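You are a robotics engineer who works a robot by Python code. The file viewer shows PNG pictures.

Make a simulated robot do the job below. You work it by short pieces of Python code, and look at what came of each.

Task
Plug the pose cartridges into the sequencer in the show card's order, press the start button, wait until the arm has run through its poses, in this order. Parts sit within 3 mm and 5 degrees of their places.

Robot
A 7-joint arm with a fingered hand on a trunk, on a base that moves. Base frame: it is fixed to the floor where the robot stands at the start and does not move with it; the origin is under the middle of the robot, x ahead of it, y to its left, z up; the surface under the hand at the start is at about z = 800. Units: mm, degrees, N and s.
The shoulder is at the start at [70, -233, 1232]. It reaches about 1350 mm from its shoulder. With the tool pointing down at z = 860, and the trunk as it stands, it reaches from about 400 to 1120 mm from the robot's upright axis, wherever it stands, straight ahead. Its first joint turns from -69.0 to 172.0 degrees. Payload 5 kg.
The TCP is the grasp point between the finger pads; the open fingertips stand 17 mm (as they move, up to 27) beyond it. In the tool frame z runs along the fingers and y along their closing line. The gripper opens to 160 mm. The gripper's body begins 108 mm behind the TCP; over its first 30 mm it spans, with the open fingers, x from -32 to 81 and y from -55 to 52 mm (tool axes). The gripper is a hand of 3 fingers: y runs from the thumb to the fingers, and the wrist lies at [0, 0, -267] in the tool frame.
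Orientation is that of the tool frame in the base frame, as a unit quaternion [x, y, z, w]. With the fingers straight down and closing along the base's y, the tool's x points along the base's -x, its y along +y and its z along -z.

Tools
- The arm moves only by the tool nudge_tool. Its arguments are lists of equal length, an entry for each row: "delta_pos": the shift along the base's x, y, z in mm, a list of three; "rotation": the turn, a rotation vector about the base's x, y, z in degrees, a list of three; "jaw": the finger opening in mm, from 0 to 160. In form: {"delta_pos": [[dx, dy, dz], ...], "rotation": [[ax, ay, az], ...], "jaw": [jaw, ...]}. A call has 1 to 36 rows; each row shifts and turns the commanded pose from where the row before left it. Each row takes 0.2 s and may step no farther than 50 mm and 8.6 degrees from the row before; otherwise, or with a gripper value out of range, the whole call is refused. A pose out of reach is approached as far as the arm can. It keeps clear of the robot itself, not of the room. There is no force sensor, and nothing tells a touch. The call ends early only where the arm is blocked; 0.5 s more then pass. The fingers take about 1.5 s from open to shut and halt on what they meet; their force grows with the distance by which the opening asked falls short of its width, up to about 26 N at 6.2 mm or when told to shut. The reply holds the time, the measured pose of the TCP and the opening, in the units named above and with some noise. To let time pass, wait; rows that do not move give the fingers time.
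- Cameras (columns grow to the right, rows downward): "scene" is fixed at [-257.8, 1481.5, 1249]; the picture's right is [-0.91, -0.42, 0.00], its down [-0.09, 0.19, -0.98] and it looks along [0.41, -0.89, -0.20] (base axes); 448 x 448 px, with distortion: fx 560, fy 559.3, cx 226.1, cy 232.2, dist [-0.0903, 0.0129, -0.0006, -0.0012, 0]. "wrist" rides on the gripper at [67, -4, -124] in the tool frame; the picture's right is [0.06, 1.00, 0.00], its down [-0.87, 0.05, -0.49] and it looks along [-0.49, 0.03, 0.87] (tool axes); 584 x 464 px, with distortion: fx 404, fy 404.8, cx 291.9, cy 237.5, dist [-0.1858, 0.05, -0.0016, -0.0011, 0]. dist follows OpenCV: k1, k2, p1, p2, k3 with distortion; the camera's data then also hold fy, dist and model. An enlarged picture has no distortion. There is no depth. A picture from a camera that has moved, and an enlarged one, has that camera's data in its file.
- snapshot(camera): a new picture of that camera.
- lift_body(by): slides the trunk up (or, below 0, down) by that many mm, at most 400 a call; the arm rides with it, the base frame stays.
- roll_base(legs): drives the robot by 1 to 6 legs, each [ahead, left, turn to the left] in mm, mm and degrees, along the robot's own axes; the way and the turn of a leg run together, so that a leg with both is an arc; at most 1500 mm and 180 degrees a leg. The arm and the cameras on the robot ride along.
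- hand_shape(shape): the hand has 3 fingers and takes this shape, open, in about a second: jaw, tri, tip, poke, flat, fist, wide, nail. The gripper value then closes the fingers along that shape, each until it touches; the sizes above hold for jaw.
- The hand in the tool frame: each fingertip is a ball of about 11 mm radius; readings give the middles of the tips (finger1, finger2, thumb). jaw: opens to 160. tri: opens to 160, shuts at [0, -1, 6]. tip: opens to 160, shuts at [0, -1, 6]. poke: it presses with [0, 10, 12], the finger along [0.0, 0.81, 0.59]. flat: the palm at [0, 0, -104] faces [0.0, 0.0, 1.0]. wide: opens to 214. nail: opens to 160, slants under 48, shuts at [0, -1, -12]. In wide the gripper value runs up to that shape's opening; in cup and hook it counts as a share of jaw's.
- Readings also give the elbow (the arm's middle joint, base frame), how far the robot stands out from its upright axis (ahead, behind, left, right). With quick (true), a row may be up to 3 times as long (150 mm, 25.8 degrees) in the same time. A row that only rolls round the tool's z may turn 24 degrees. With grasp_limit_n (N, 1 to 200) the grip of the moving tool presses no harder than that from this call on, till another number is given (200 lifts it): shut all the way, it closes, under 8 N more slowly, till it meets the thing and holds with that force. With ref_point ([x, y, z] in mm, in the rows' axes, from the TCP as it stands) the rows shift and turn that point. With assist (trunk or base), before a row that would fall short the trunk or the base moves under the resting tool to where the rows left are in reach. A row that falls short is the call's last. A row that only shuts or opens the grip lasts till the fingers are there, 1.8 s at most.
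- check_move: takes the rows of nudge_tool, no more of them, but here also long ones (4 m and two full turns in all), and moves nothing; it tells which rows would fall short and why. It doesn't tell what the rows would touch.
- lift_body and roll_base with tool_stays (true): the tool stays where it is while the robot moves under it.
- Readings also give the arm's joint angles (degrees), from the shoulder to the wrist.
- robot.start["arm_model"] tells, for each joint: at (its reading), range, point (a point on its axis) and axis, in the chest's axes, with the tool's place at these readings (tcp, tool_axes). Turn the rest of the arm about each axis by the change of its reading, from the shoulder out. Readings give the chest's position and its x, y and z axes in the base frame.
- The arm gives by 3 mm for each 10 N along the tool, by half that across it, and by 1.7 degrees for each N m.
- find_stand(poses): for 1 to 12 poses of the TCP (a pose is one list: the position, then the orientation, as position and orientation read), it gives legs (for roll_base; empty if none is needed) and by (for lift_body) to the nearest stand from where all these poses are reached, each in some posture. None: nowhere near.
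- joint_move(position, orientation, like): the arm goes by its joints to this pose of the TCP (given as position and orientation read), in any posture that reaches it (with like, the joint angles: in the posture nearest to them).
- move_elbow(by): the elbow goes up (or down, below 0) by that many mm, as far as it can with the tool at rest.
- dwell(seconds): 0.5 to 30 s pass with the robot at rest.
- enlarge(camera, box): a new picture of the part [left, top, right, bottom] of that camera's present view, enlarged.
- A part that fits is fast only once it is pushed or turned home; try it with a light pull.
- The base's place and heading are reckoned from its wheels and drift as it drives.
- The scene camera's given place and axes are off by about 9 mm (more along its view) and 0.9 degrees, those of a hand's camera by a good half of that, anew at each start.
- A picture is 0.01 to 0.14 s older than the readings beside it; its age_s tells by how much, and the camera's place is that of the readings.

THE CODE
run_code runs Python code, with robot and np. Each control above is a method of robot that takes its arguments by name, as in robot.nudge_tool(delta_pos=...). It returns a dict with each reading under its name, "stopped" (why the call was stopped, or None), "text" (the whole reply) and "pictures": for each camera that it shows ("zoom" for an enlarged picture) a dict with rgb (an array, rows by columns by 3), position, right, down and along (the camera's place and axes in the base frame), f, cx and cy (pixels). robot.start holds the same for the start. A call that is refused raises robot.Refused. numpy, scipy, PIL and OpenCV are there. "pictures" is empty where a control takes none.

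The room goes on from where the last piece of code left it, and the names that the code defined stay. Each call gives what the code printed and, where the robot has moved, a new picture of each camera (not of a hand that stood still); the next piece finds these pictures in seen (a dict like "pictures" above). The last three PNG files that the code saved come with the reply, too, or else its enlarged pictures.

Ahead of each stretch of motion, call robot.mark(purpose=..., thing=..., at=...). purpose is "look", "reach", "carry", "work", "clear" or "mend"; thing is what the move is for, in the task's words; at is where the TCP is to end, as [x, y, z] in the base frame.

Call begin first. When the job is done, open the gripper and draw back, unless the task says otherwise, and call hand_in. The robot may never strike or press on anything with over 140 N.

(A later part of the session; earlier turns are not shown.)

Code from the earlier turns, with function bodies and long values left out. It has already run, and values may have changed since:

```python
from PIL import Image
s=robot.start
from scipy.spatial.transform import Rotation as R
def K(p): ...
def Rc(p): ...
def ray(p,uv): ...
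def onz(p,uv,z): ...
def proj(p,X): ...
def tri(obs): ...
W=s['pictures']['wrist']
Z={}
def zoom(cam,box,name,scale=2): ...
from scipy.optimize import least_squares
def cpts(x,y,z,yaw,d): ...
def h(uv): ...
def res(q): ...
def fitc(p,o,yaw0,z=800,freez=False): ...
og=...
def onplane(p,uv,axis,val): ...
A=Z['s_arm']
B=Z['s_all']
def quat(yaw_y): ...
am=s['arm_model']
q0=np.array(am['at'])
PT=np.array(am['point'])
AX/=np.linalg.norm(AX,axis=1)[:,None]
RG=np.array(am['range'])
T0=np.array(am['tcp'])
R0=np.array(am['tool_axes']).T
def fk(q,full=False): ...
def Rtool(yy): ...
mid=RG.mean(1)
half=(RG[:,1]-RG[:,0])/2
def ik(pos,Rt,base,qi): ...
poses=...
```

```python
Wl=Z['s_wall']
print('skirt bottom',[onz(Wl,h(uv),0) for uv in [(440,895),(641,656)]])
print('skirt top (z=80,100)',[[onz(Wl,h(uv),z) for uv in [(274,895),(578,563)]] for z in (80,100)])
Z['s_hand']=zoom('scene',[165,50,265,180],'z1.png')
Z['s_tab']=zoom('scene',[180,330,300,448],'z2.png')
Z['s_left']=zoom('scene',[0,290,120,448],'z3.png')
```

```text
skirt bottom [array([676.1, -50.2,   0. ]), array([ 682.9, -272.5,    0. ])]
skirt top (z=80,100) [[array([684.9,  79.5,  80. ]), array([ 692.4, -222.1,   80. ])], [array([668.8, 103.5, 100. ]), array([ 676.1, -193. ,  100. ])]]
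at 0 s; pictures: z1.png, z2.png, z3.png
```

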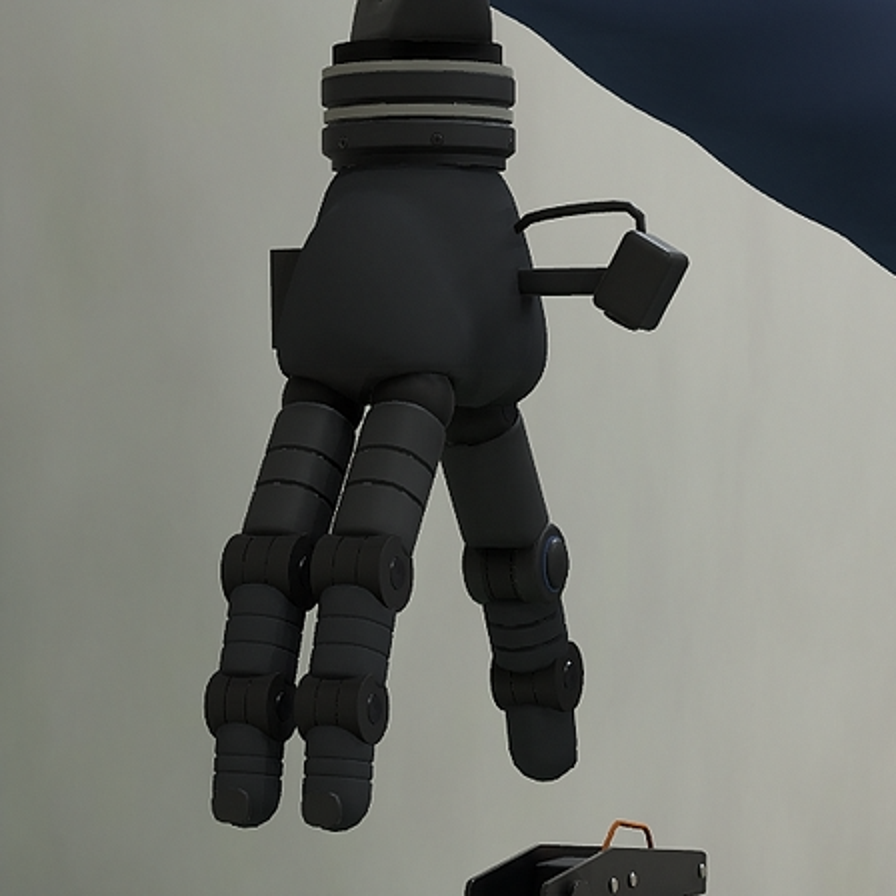

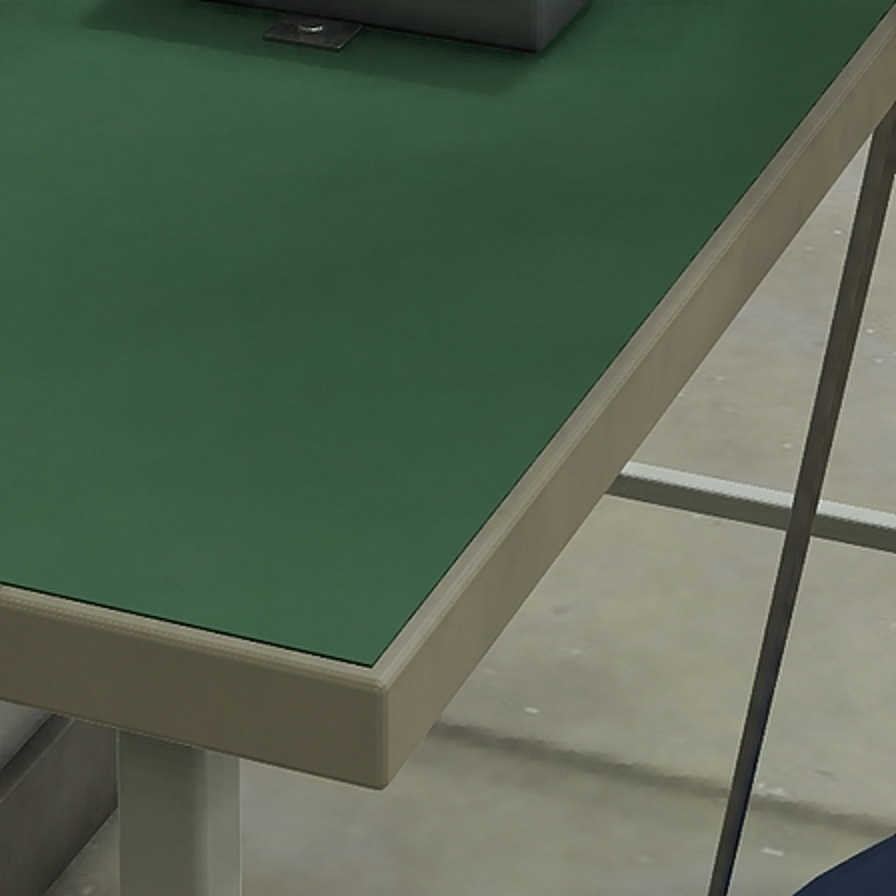

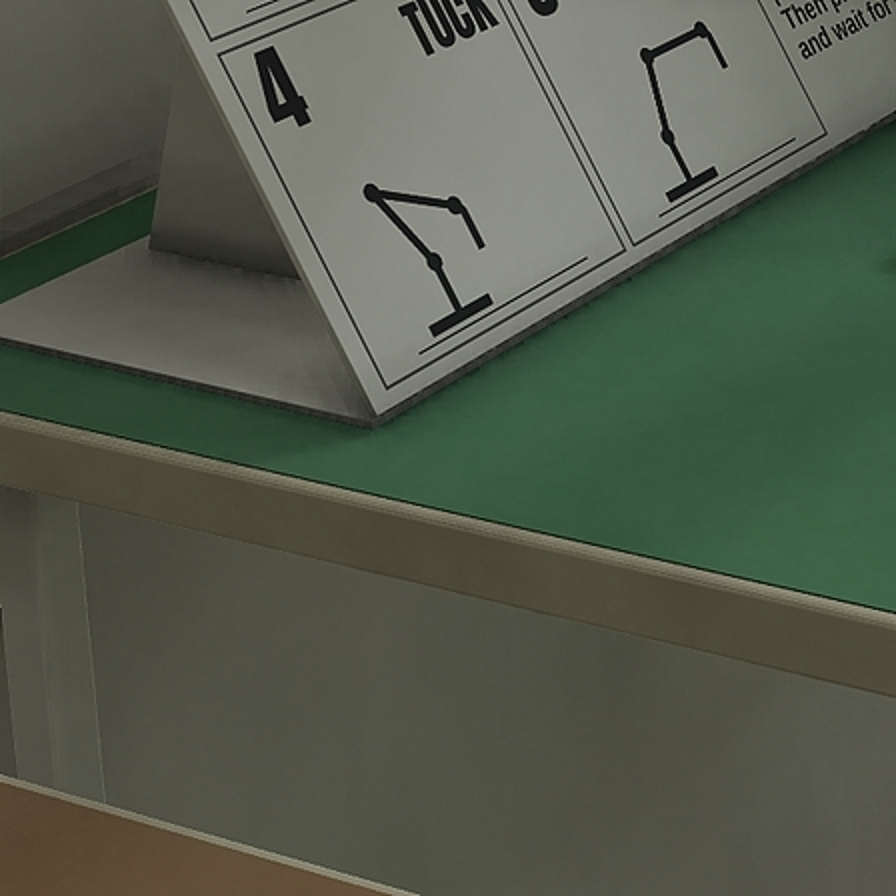

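```python
def Rg(yy,tilt=0):  # tilt about tool y; >0 raises the camera side (the wrist leans away from the camera side)
    return Rtool(yy)@R.from_euler('y',tilt,degrees=True).as_matrix()
print('cam corner, tilt +10',Rg(245,10)@[90,0,-142],' wrist',Rg(245,10)@[0,0,-267])
poses=[('red',[597,38,832],245,10),('s1',[205,446,870],180,10),('yel',[625,-238,832],95,-6),('s2',[205,393,870],180,-6),('blue',[600,-28,832],107,0),('green',[560,174,832],207,0),('white',[317,533,832],78,0),('s5',[205,234,870],180,0),('s5hi',[205,234,950],180,0),('hi',[590,-100,1020],95,-6)]
for base in [(-230,200,0,1232),(-260,230,0,1232)]:
    print(base);q=q0
    for n,p,yy,t in poses:
        q,e,el=ik(p,Rg(yy,t),base,q);pts=fk(q,True)[2];print('  ',n,q.round(0),round(e,1),el.round(0),'J5',(pts[4]+[base[0]+3,base[1]+1.4,base[3]]).round(0))
P=[list(map(float,p))+list(R.from_matrix(Rg(yy,t)).as_quat()) for n,p,yy,t in poses]
print(robot.find_stand(poses=P)['text'])
```

```text
cam corner, tilt +10 [ 58.  -27.  155.5]  wrist [-42.   19.6 262.9]
(-230, 200, 0, 1232)
   red [ 106.   28. -122.   99.  -65.    1.  -86.] 0.0 [ 335. -267. 1359.] J5 [ 539.   65. 1187.]
   s1 [ 116.  -16. -111.  112.  -64.   19.   35.] 0.0 [ 322.  159. 1450.] J5 [ 180.  490. 1223.]
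   yel [ 103.   49. -118.   88.  -68.    6.   33.] 0.0 [ 225. -435. 1307.] J5 [ 581. -233. 1190.]
   s2 [ 110.   -1. -109.  126.  -58.    2.   35.] 0.0 [ 370.    9. 1415.] J5 [ 202.  353. 1229.]
   blue [ 106.   33. -122.   92.  -66.   13.   41.] 0.0 [ 316. -308. 1350.] J5 [ 582.  -17. 1191.]
   green [ 106.   17. -121.   94.  -63.   13.  -41.] 0.0 [ 369. -169. 1366.] J5 [ 539.  179. 1190.]
   white [ 105.  -14. -110.   96.  -64.   12.  122.] 0.0 [ 359.  140. 1361.] J5 [ 298.  526. 1191.]
   s5 [ 114.   11. -115.  137.  -60.    2.   32.] 0.0 [ 356. -103. 1443.] J5 [ 202.  232. 1231.]
   s5hi [ 122.   13. -110.  138.  -59.   12.   33.] 0.0 [ 317. -126. 1515.] J5 [ 189.  224. 1309.]
   hi [ 124.   40. -126.   99.  -69.   19.   51.] 0.0 [ 225. -369. 1467.] J5 [ 528.  -86. 1372.]
(-260, 230, 0, 1232)
   red [ 105.   29. -121.   94.  -66.    2.  -91.] 0.0 [ 302. -249. 1350.] J5 [ 537.   66. 1187.]
   s1 [ 116.  -13. -112.  113.  -63.   18.   32.] 0.0 [ 302.  156. 1454.] J5 [ 180.  492. 1223.]
   yel [ 102.   48. -118.   81.  -68.    8.   28.] 0.0 [ 205. -396. 1303.] J5 [ 580. -230. 1189.]
   s2 [ 110.    4. -110.  126.  -58.    3.   30.] 0.0 [ 342.   -4. 1413.] J5 [ 201.  353. 1229.]
   blue [ 105.   33. -123.   87.  -67.   14.   36.] 0.0 [ 286. -280. 1344.] J5 [ 582.  -14. 1190.]
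   green [ 106.   19. -121.   91.  -64.   15.  -46.] 0.0 [ 336. -152. 1361.] J5 [ 538.  182. 1190.]
   white [ 105.  -11. -112.   96.  -64.   13.  119.] 0.0 [ 337.  140. 1365.] J5 [ 298.  527. 1191.]
   s5 [ 113.   16. -116.  136.  -60.    3.   26.] 0.0 [ 320. -120. 1438.] J5 [ 201.  232. 1231.]
   s5hi [ 122.   18. -112.  137.  -60.   12.   27.] 0.0 [ 281. -139. 1508.] J5 [ 187.  225. 1309.]
   hi [ 123.   40. -127.   94.  -70.   20.   46.] 0.0 [ 200. -338. 1460.] J5 [ 529.  -83. 1371.]
legs: [[-150.0, 150.0, 0.0]]
by: 0.0
at 0 s; pictures: scene, wrist
```

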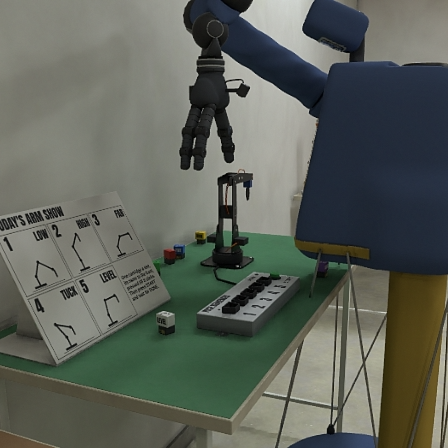

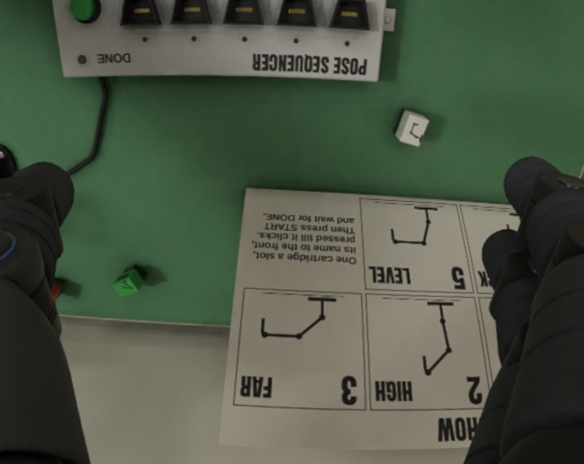

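```python
LOG=[]
def st(r):
    LOG.append(r)
    global cur
    cur=r
    print({k:r[k] for k in ('stopped','clock','position','orientation','width','fingertips','joint angles','elbow','robot x, y, heading','chest position') if k in r})
    return r
def around(cam,p,X,w,name=None,scale=2):
    u,v=proj(p,X)[0];H,Wd=p['rgb'].shape[:2];hh=w*H/Wd
    l=min(max(u-w/2,0),Wd-w);t=min(max(v-hh/2,0),H-hh)
    return zoom(cam,[int(round(l)),int(round(t)),int(round(l+w)),int(round(t+hh))],name,scale)
V={}
V[0]=dict(r=s,W=W,z={})
for i,y in enumerate([446,393,340,287,234,176]):
    V[0]['z']['s%d'%(i+1)]=around('wrist',W,[212,y,845],98,'z1.png' if i==0 else None)
V[0]['z']['white']=Z['w_white'];V[0]['z']['green']=Z['w_green']
robot.mark(purpose='reach',thing='LOW cartridge (stand from which cartridges and sequencer are in reach)',at=[278,392,1158])
r=st(robot.roll_base(legs=[[-230,200,0]],tool_stays=True))
print(r['text'])
```

```text
{'stopped': None, 'clock': 6.6, 'position': [278.3, 394.6, 1158.1], 'orientation': [-0.002, 1.0, 0.0, -0.001], 'width': 160.0, 'fingertips': [[14.4, 89.6, 7.7], [-14.9, 90.2, 7.1], [-0.8, -91.6, 5.2]], 'joint angles': [121.5, 4.5, -85.9, 111.6, -83.6, 31.4, 110.0], 'elbow': [321.7, -38.6, 1529.0], 'robot x, y, heading': [-229.9, 198.1, 0.3], 'chest position': [-224.2, 199.4, 1230.8]}
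clock: 6.6
position: [278.3, 394.6, 1158.1]
orientation: [-0.002, 1.0, 0.0, -0.001]
width: 160.0
shape: jaw
fingertips: [[14.4, 89.6, 7.7], [-14.9, 90.2, 7.1], [-0.8, -91.6, 5.2]]
joint angles: [121.5, 4.5, -85.9, 111.6, -83.6, 31.4, 110.0]
elbow: [321.7, -38.6, 1529.0]
trunk travel left (down, up): [-622.0, 318.0]
robot x, y, heading: [-229.9, 198.1, 0.3]
stands out: [650.0, 280.0, 293.0, 321.0]
chest position: [-224.2, 199.4, 1230.8]
chest axes: [[1.0, 0.0045, -0.0037], [-0.0045, 1.0, 0.0009], [0.0037, -0.0009, 1.0]]
at 7 s; pictures: scene, wrist, z1.png
```

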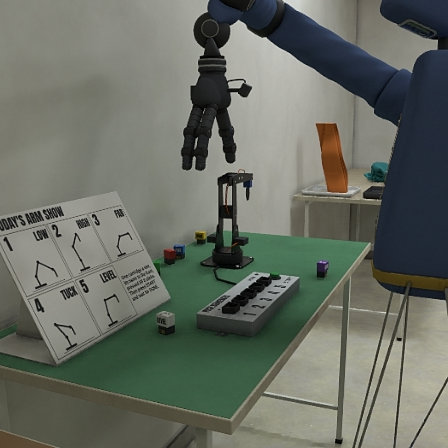

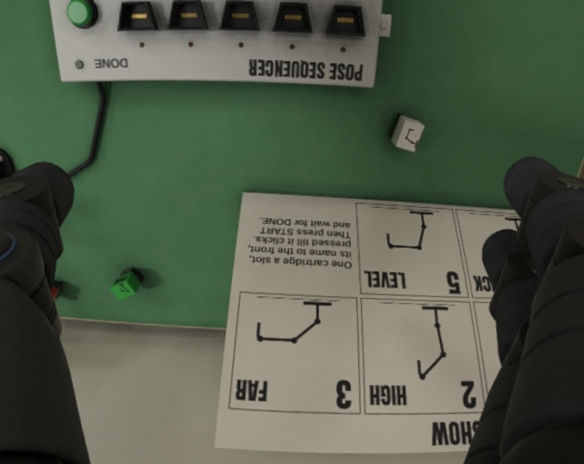

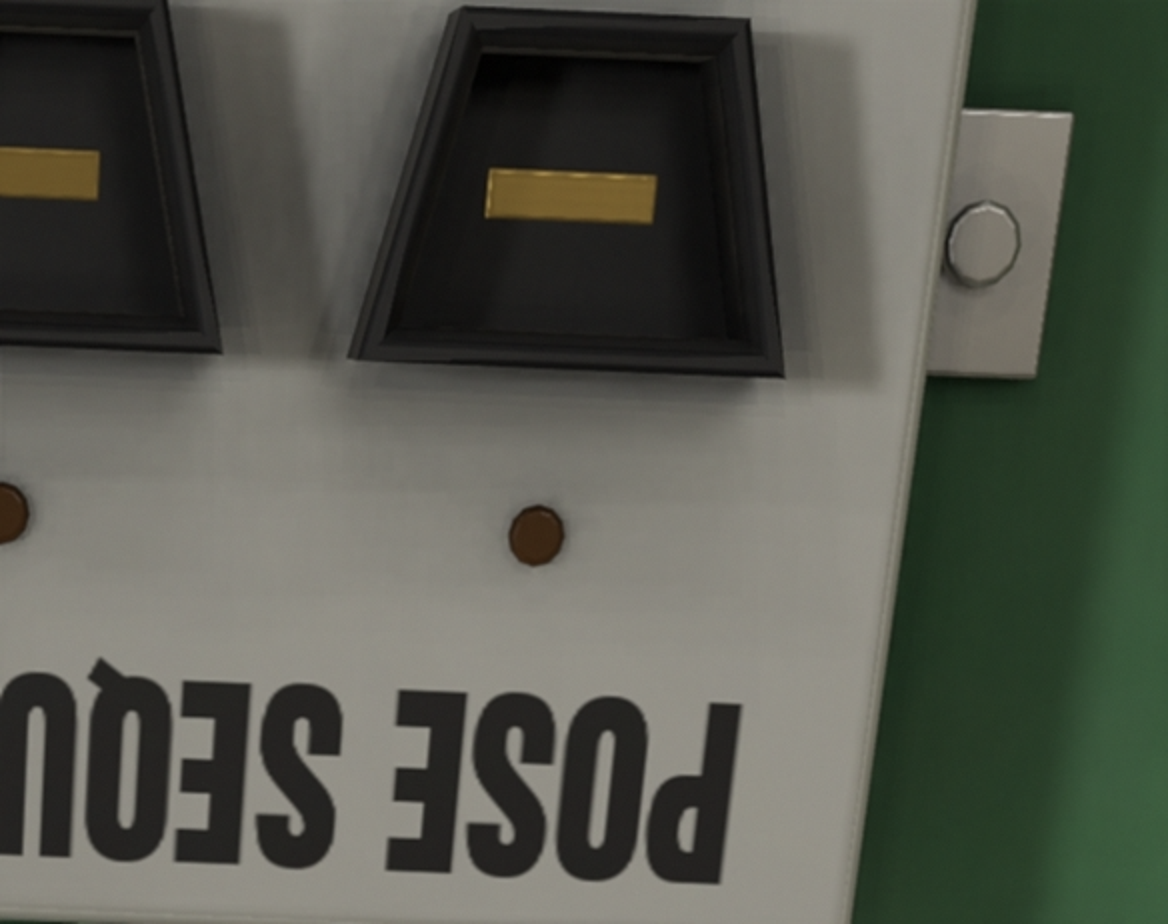

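```python
from scipy.interpolate import PchipInterpolator, CubicSpline
def pose(r=None):
    r=r or cur
    return np.array(r['position'],float),R.from_quat(r['orientation']).as_matrix()
def yt(Rm):
    yy=np.degrees(np.arctan2(Rm[1,1],Rm[0,1]))%360
    e=R.from_matrix(Rtool(yy).T@Rm).as_rotvec(degrees=True)
    return yy,e[1],e[0]
JAW=160.
def plan(wps,jaw=None,vmax=42,wmax=7.5,start=None,jaw_by=0.8,minrows=2):
    # wps: list of (pos, yy, tilt); smooth path from the present pose
    p0,Rm0=start or pose();y0,t0,x0=yt(Rm0)
    Q=np.array([list(p0)+[y0,t0,x0]]+[list(w[0])+[w[1],w[2],0] for w in wps],float)
    d=np.diff(Q,axis=0);L=np.maximum(np.linalg.norm(d[:,:3],axis=1)/vmax,np.linalg.norm(d[:,3:],axis=1)/wmax)+1e-6
    u=np.r_[0,np.cumsum(L)];sp=PchipInterpolator(u,Q)
    uu=np.linspace(0,u[-1],800);qq=sp(uu);dd=np.diff(qq,axis=0)
    ss=np.r_[0,np.cumsum(np.maximum(np.linalg.norm(dd[:,:3],axis=1)/vmax,np.linalg.norm(dd[:,3:],axis=1)/wmax)+1e-9)]
    n=max(minrows,int(np.ceil(ss[-1]))+2)
    while True:
        w=np.minimum(1,np.minimum(np.arange(1,n+1),np.arange(n,0,-1))/2.6);w=w/w.sum()*ss[-1]
        if w.max()<=1.05: break
        n+=1
    q=sp(np.interp(np.cumsum(w),ss,uu))
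    dp=[];dr=[];pp=p0;Rp=Rm0
    for k in q:
        Rk=Rtool(k[3])@R.from_rotvec([k[5],k[4],0],degrees=True).as_matrix()
        dp.append([float(a) for a in k[:3]-pp]);dr.append([float(a) for a in R.from_matrix(Rk@Rp.T).as_rotvec(degrees=True)]);pp=k[:3];Rp=Rk
    j=JAW if jaw is None else jaw
    jj=[float(JAW+(j-JAW)*min(1,(i+1)/(n*jaw_by))) for i in range(n)]
    return dict(delta_pos=dp,rotation=dr,jaw=jj),q
def go(wps,jaw=None,check=True,extra={},**k):
    global JAW
    rows,q=plan(wps,jaw,**k)
    assert len(rows['jaw'])<=36,len(rows['jaw'])
    r=st(robot.nudge_tool(**rows,**extra));JAW=rows['jaw'][-1]
    print('rows',len(rows['jaw']),'yaw/tilt',np.round(yt(pose()[1]),2))
    return r
LM=dict(s1=[212,446,845],s2=[212,393,845],s3=[212,340,845],s4=[212,287,845],s5=[212,234,845],s6=[222,176,845],white=[317,533,830],green=[560,174,830],red=[597,38,830],blue=[600,-28,830],yellow=[625,-238,830])
def capture(key,names=None,w=98):
    r=robot.snapshot(camera='wrist');p=r['pictures']['wrist']
    V[key]=dict(r=cur,W=p,z={})
    for n,X in LM.items():
        if names and n not in names: continue
        c=(np.array(X)-p['position'])@Rc(p)
        if c[2]<=0 or abs(c[0]/c[2])>.85 or abs(c[1]/c[2])>.7: continue
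        u,v=proj(p,X)[0]
        if 0<u<584 and 0<v<464:
            V[key]['z'][n]=around('wrist',p,X,int(min(400,max(w,404*95/np.linalg.norm(c)))))
    print('captured',key,list(V[key]['z']))
def sheet(items,name,cols=3):
    ims=[Image.fromarray(p['rgb']) for p in items];w,hh=ims[0].size;rows=(len(ims)+cols-1)//cols
    o=Image.new('RGB',(w*cols,hh*rows))
    for i,im in enumerate(ims): o.paste(im,((i%cols)*w,(i//cols)*hh))
    o.save(name)
capture(1)
rows,q=plan([([450,190,1115],180,3)],jaw=70)
print(robot.check_move(**rows)['text'])
```

```text
captured 1 ['s1', 's2', 's3', 's4', 's5', 's6', 'white', 'green', 'red', 'blue']
every row is in reach
fingertips at the last pose, as now bent (base frame): [[359.0, 175.0, 1109.0], [359.0, 205.0, 1108.0], [541.0, 190.0, 1111.0]]
at 7 s; pictures: scene, wrist, 050_zoom.png, 051_zoom.png, 052_zoom.png
```

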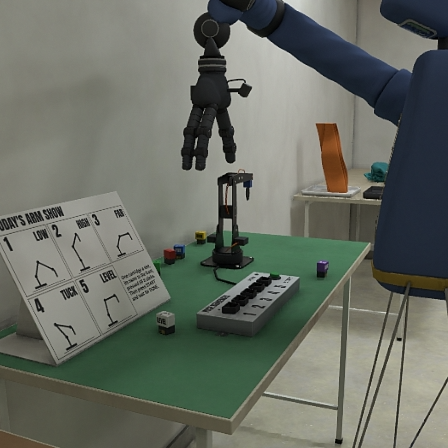

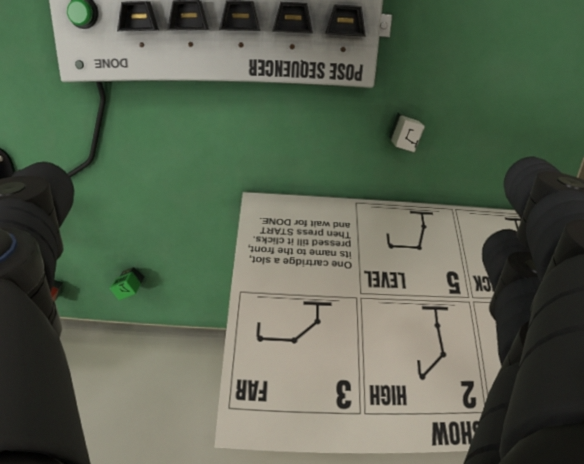

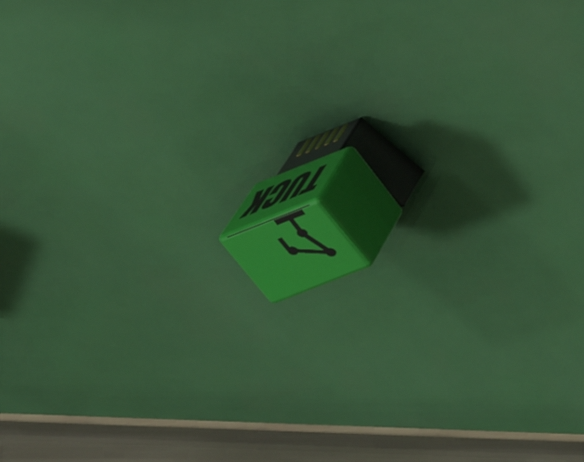

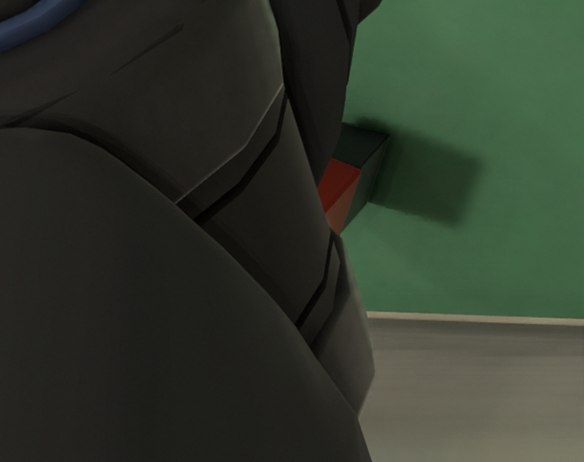

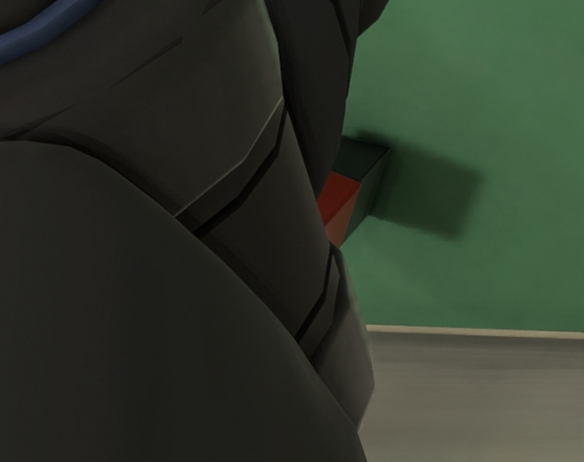

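```python
robot.mark(purpose='reach',thing='LOW cartridge',at=[597,38,838])
go([([430,215,1090],180,3)],jaw=90)
capture(2)
sheet(list(V[2]['z'].values()),'z1.png')
```

```text
{'stopped': None, 'clock': 10.6, 'position': [428.4, 215.5, 1090.5], 'orientation': [-0.706, 0.708, -0.018, -0.02], 'width': 89.8, 'fingertips': [[15.3, 54.9, 6.1], [-13.9, 55.3, 6.3], [0.1, -57.5, 4.6]], 'joint angles': [133.5, 14.9, -119.0, 111.5, -63.1, 33.3, 3.2], 'elbow': [257.2, -143.9, 1600.2], 'robot x, y, heading': [-229.8, 198.0, 0.3], 'chest position': [-225.1, 197.8, 1231.8]}
rows 14 yaw/tilt [179.8   3.1  -0.2]
captured 2 ['s1', 's2', 's3', 's4', 's5', 's6', 'white', 'green']
at 11 s; pictures: scene, wrist, z1.png
```

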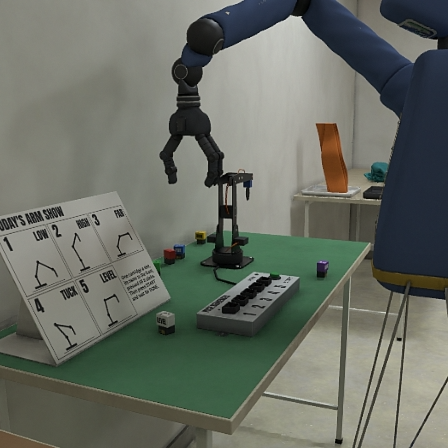

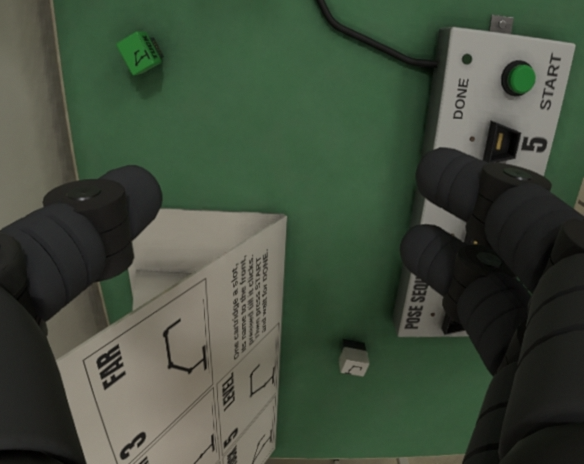

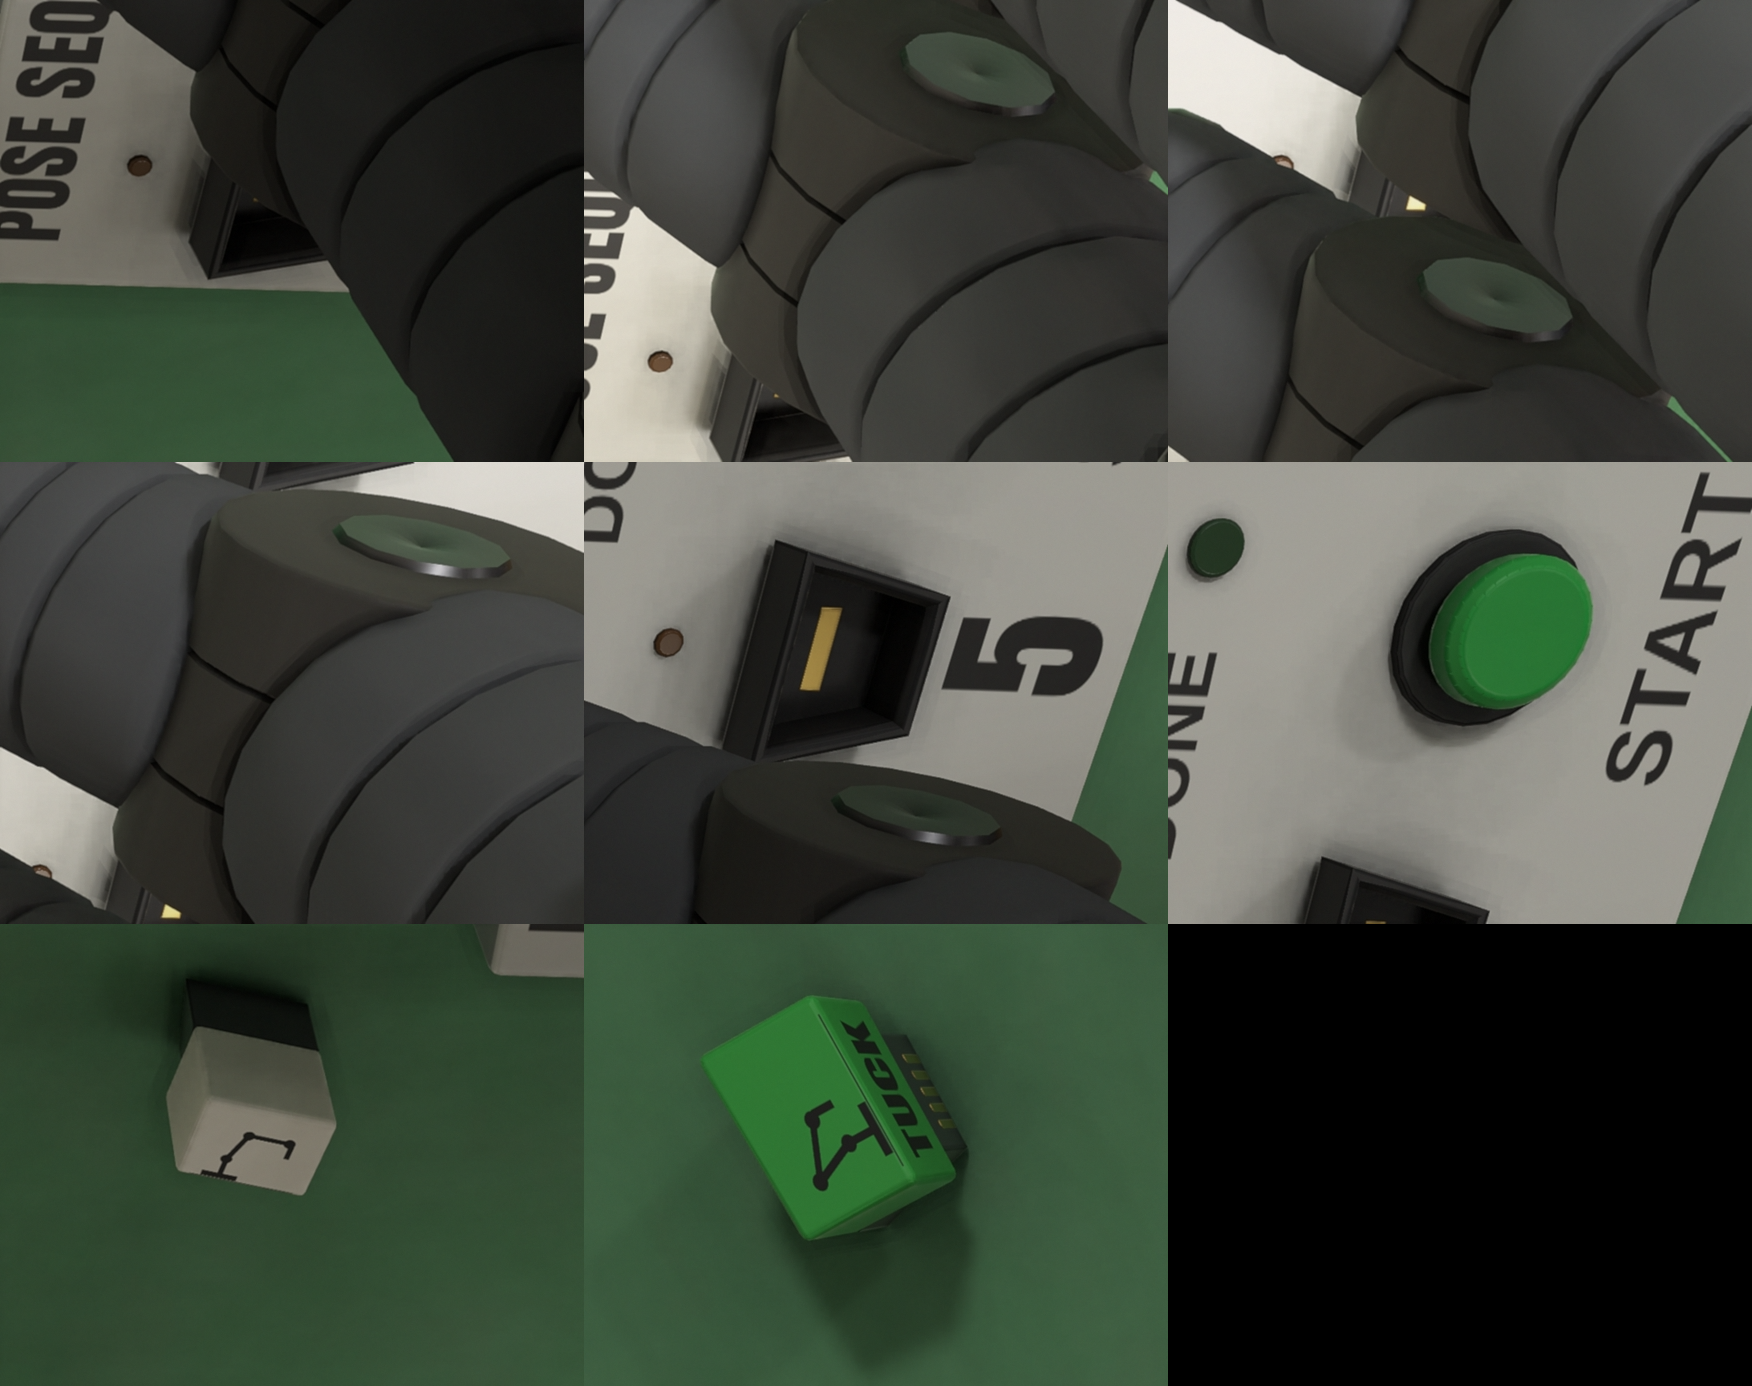

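```python
sheet([V[1]['z'][k] for k in ['s1','s2','s3','s4','s5','s6','white','green']],'z1.png')
go([([545,85,1010],228,9),([585,43,935],245,10)],jaw=44)
capture(3)
sheet(list(V[3]['z'].values()),'z2.png')
```

```text
{'stopped': None, 'clock': 14.0, 'position': [587.9, 42.6, 936.6], 'orientation': [0.973, -0.213, 0.084, 0.016], 'width': 43.8, 'fingertips': [[15.0, 31.4, 5.9], [-14.4, 32.0, 6.2], [0.5, -33.4, 5.2]], 'joint angles': [120.0, 26.2, -128.0, 103.6, -62.3, 10.5, -81.7], 'elbow': [302.5, -251.2, 1474.5], 'robot x, y, heading': [-229.8, 198.0, 0.3], 'chest position': [-222.9, 197.3, 1231.8]}
rows 11 yaw/tilt [245.3   9.8   0.3]
captured 3 ['green', 'red', 'blue']
at 14 s; pictures: scene, wrist, z1.png, z2.png
```

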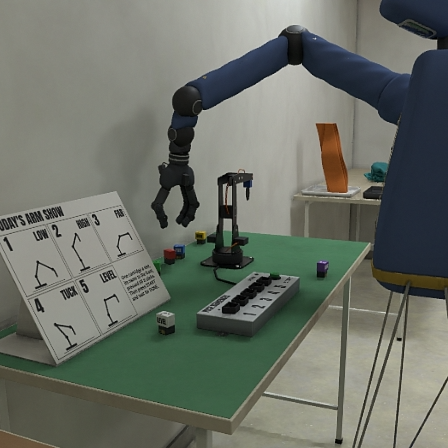

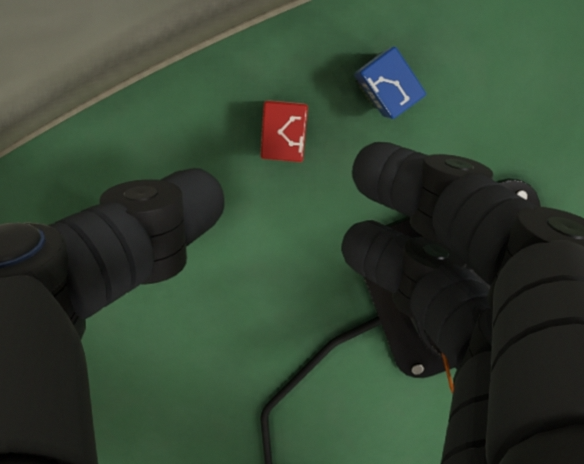

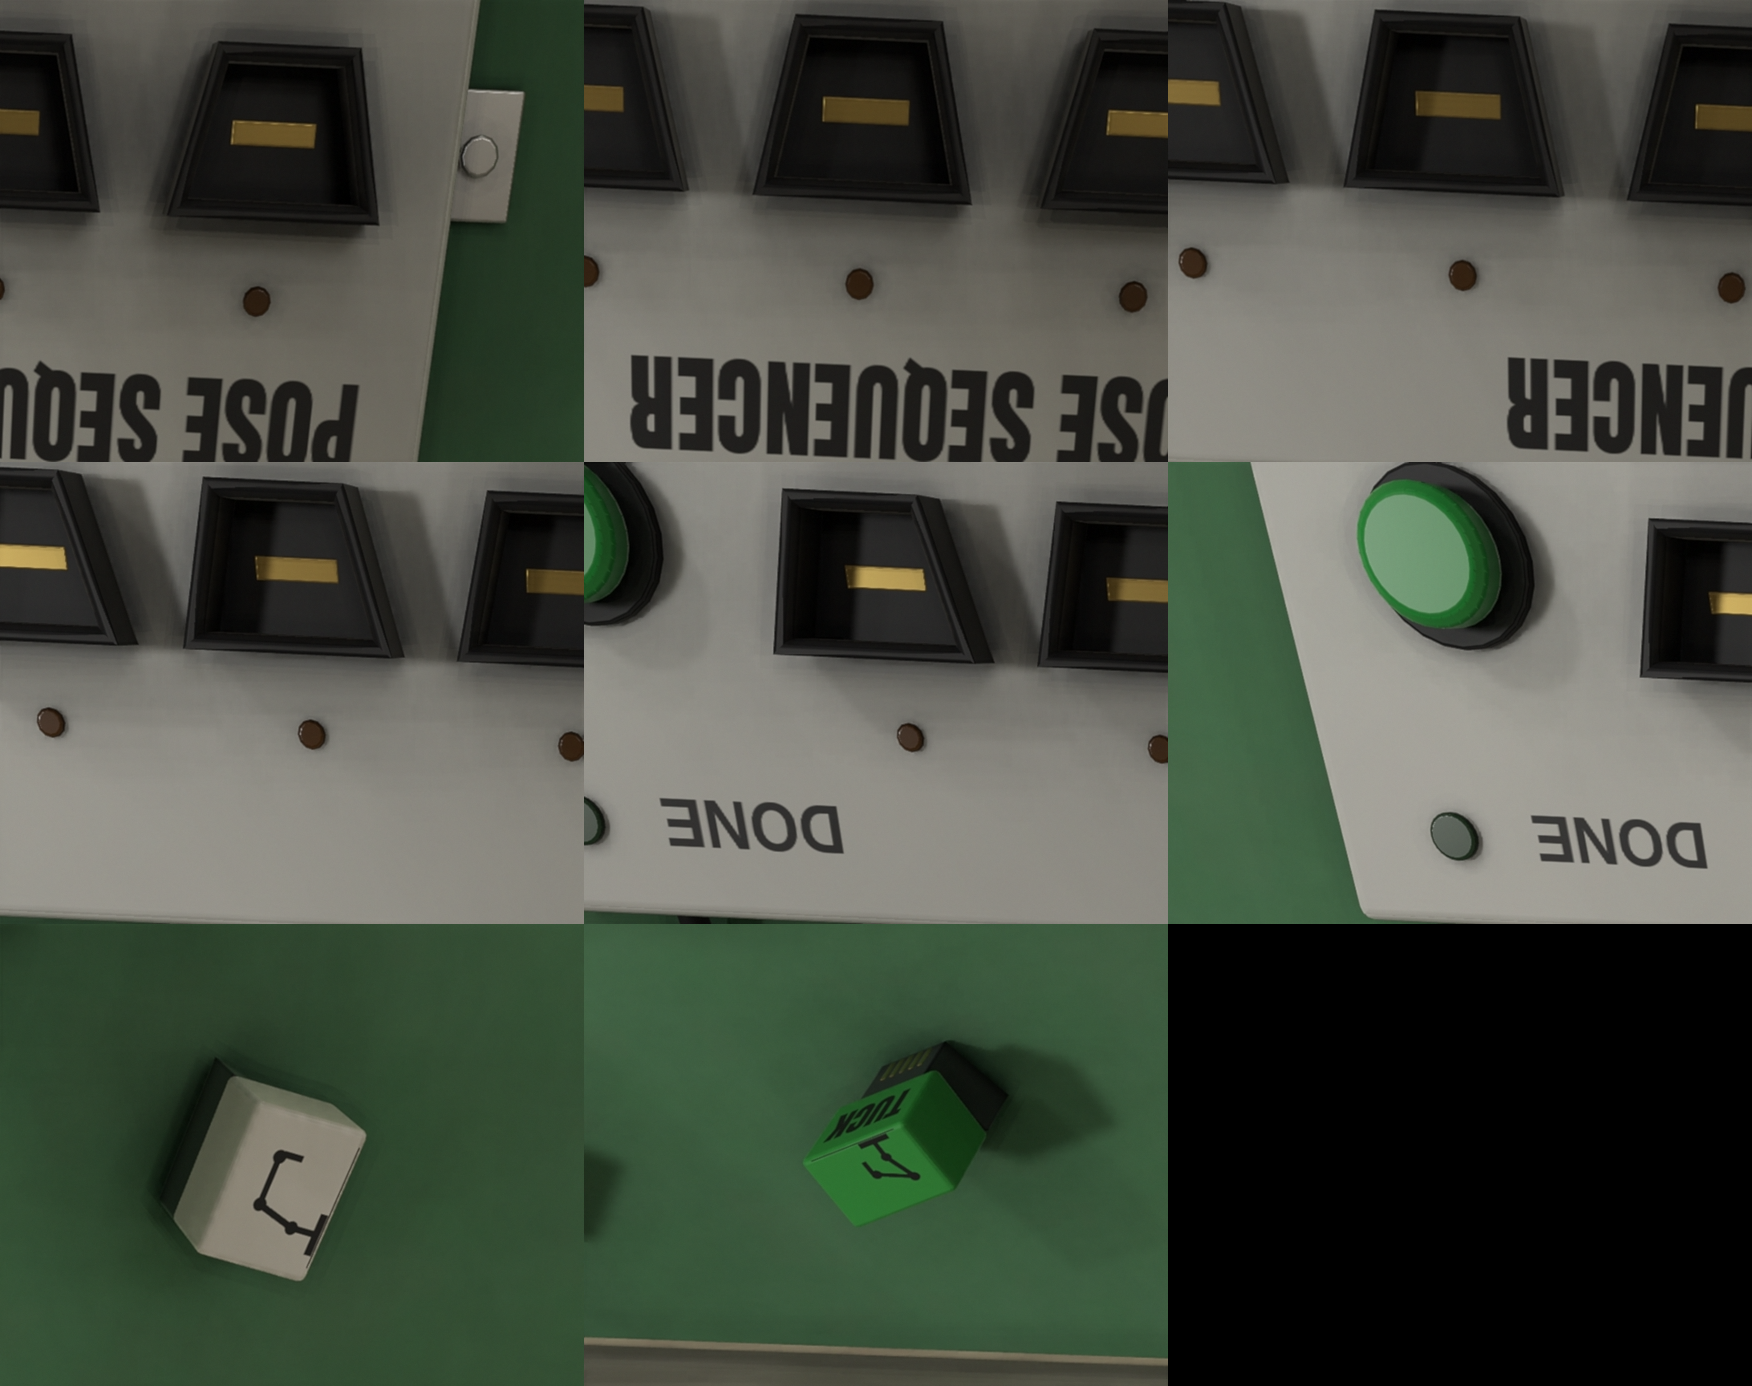

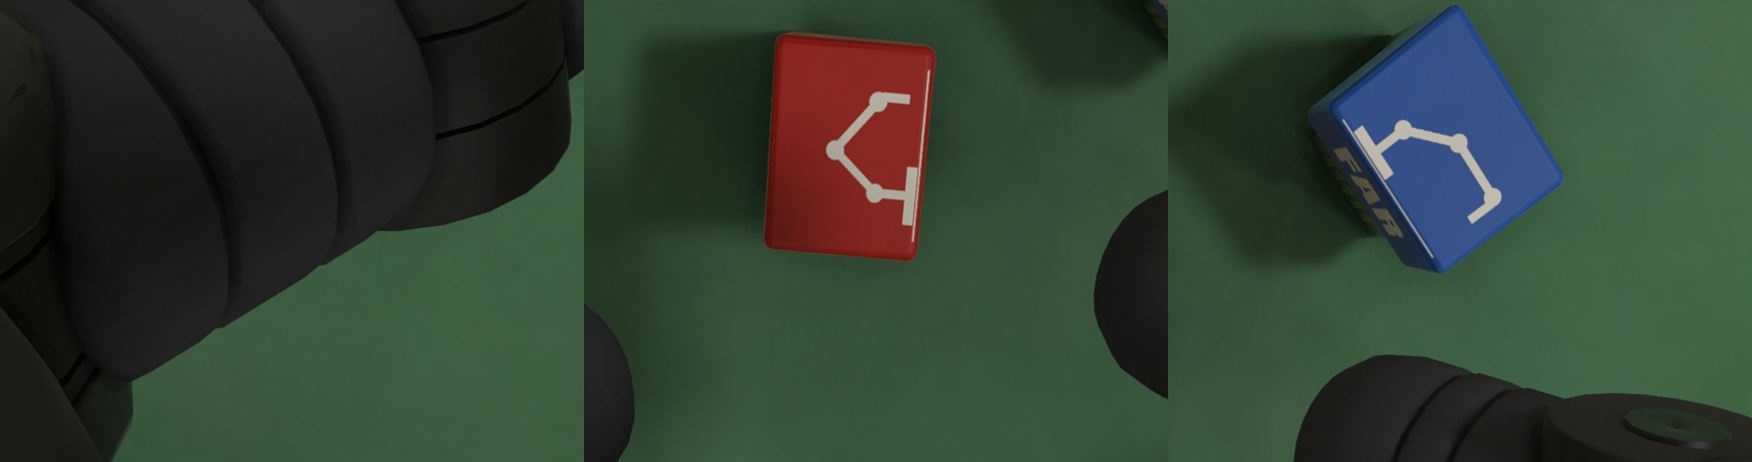

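```python
np.set_printoptions(precision=4,suppress=True)
for k in (1,2,3):
    print(k,V[k]['W']['position'],V[k]['W']['along'],V[k]['W']['right'])
    for n,p in list(V[k]['z'].items())[:3]: print('   ',n,p['position'],p['along'],p['f'])
rs=[robot.snapshot(camera='wrist') for i in range(4)]
for r in rs: print(r.get('position'),r.get('orientation'),r['pictures']['wrist']['position'],r['pictures']['wrist']['along'],r.get('clock'))
print(rs[0]['text'])
for k in (0,1,2,3):
    p,Rm=pose(V[k]['r']);Wk=V[k]['W'];print(Rm.T@(Wk['position']-p),R.from_matrix(Rm.T@Rc(Wk)).as_rotvec(degrees=True))
np.set_printoptions(precision=2,suppress=True)
V[3]['z']['screw']=zoom('wrist',[370,320,470,400],None)
V[3]['z']['edge']=zoom('wrist',[0,0,320,200],'z2.png',1)
V[3]['z']['tips']=zoom('wrist',[150,110,430,310],'z3.png',2)
```

```text
1 [ 213.1  389.1 1281.4] [ 0.4877  0.0344 -0.8723] [-0.0668  0.9978  0.0019]
    s1 [ 213.1  389.1 1281.4] [ 0.4877  0.0344 -0.8723] 2013.5
    s2 [ 213.1  389.1 1281.4] [ 0.4877  0.0344 -0.8723] 2074.3
    s3 [ 213.1  389.1 1281.4] [ 0.4877  0.0344 -0.8723] 2030.5
2 [ 432.   154.9 1216.8] [-0.0315  0.4448 -0.895 ] [-0.9982 -0.0586  0.006 ]
    s1 [ 432.   154.9 1216.8] [-0.0315  0.4448 -0.895 ] 2084.4
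    s2 [ 432.   154.9 1216.8] [-0.0315  0.4448 -0.895 ] 2088.0
    s3 [ 432.   154.9 1216.8] [-0.0315  0.4448 -0.895 ] 2089.7
3 [ 629.3   27.  1070.9] [-0.3153  0.1141 -0.9421] [-0.3602 -0.9329  0.0076]
    green [ 629.3   27.  1070.9] [-0.3153  0.1141 -0.9421] 1579.2
    red [ 629.3   27.  1070.9] [-0.3153  0.1141 -0.9421] 1445.8
    blue [ 629.3   27.  1070.9] [-0.3153  0.1141 -0.9421] 1364.7
None None [ 629.3   27.  1070.9] [-0.3153  0.1141 -0.9421] None
None None [ 629.3   27.  1070.9] [-0.3153  0.1141 -0.9421] None
None None [ 629.3   27.  1070.9] [-0.3153  0.1141 -0.9421] None
None None [ 629.3   27.  1070.9] [-0.3153  0.1141 -0.9421] None
taken
[  64.6465   -3.7    -123.171 ] [-23.5699 -22.2149  84.3082]
[  65.4679   -5.2387 -123.1693] [-23.6272 -22.0331  84.3697]
[  67.2864   -3.4284 -122.8731] [-23.6643 -22.2534  84.3877]
[  66.3668   -3.7306 -124.8012] [-23.624  -22.0501  84.3361]
at 14 s; pictures: z2.png, z3.png
```

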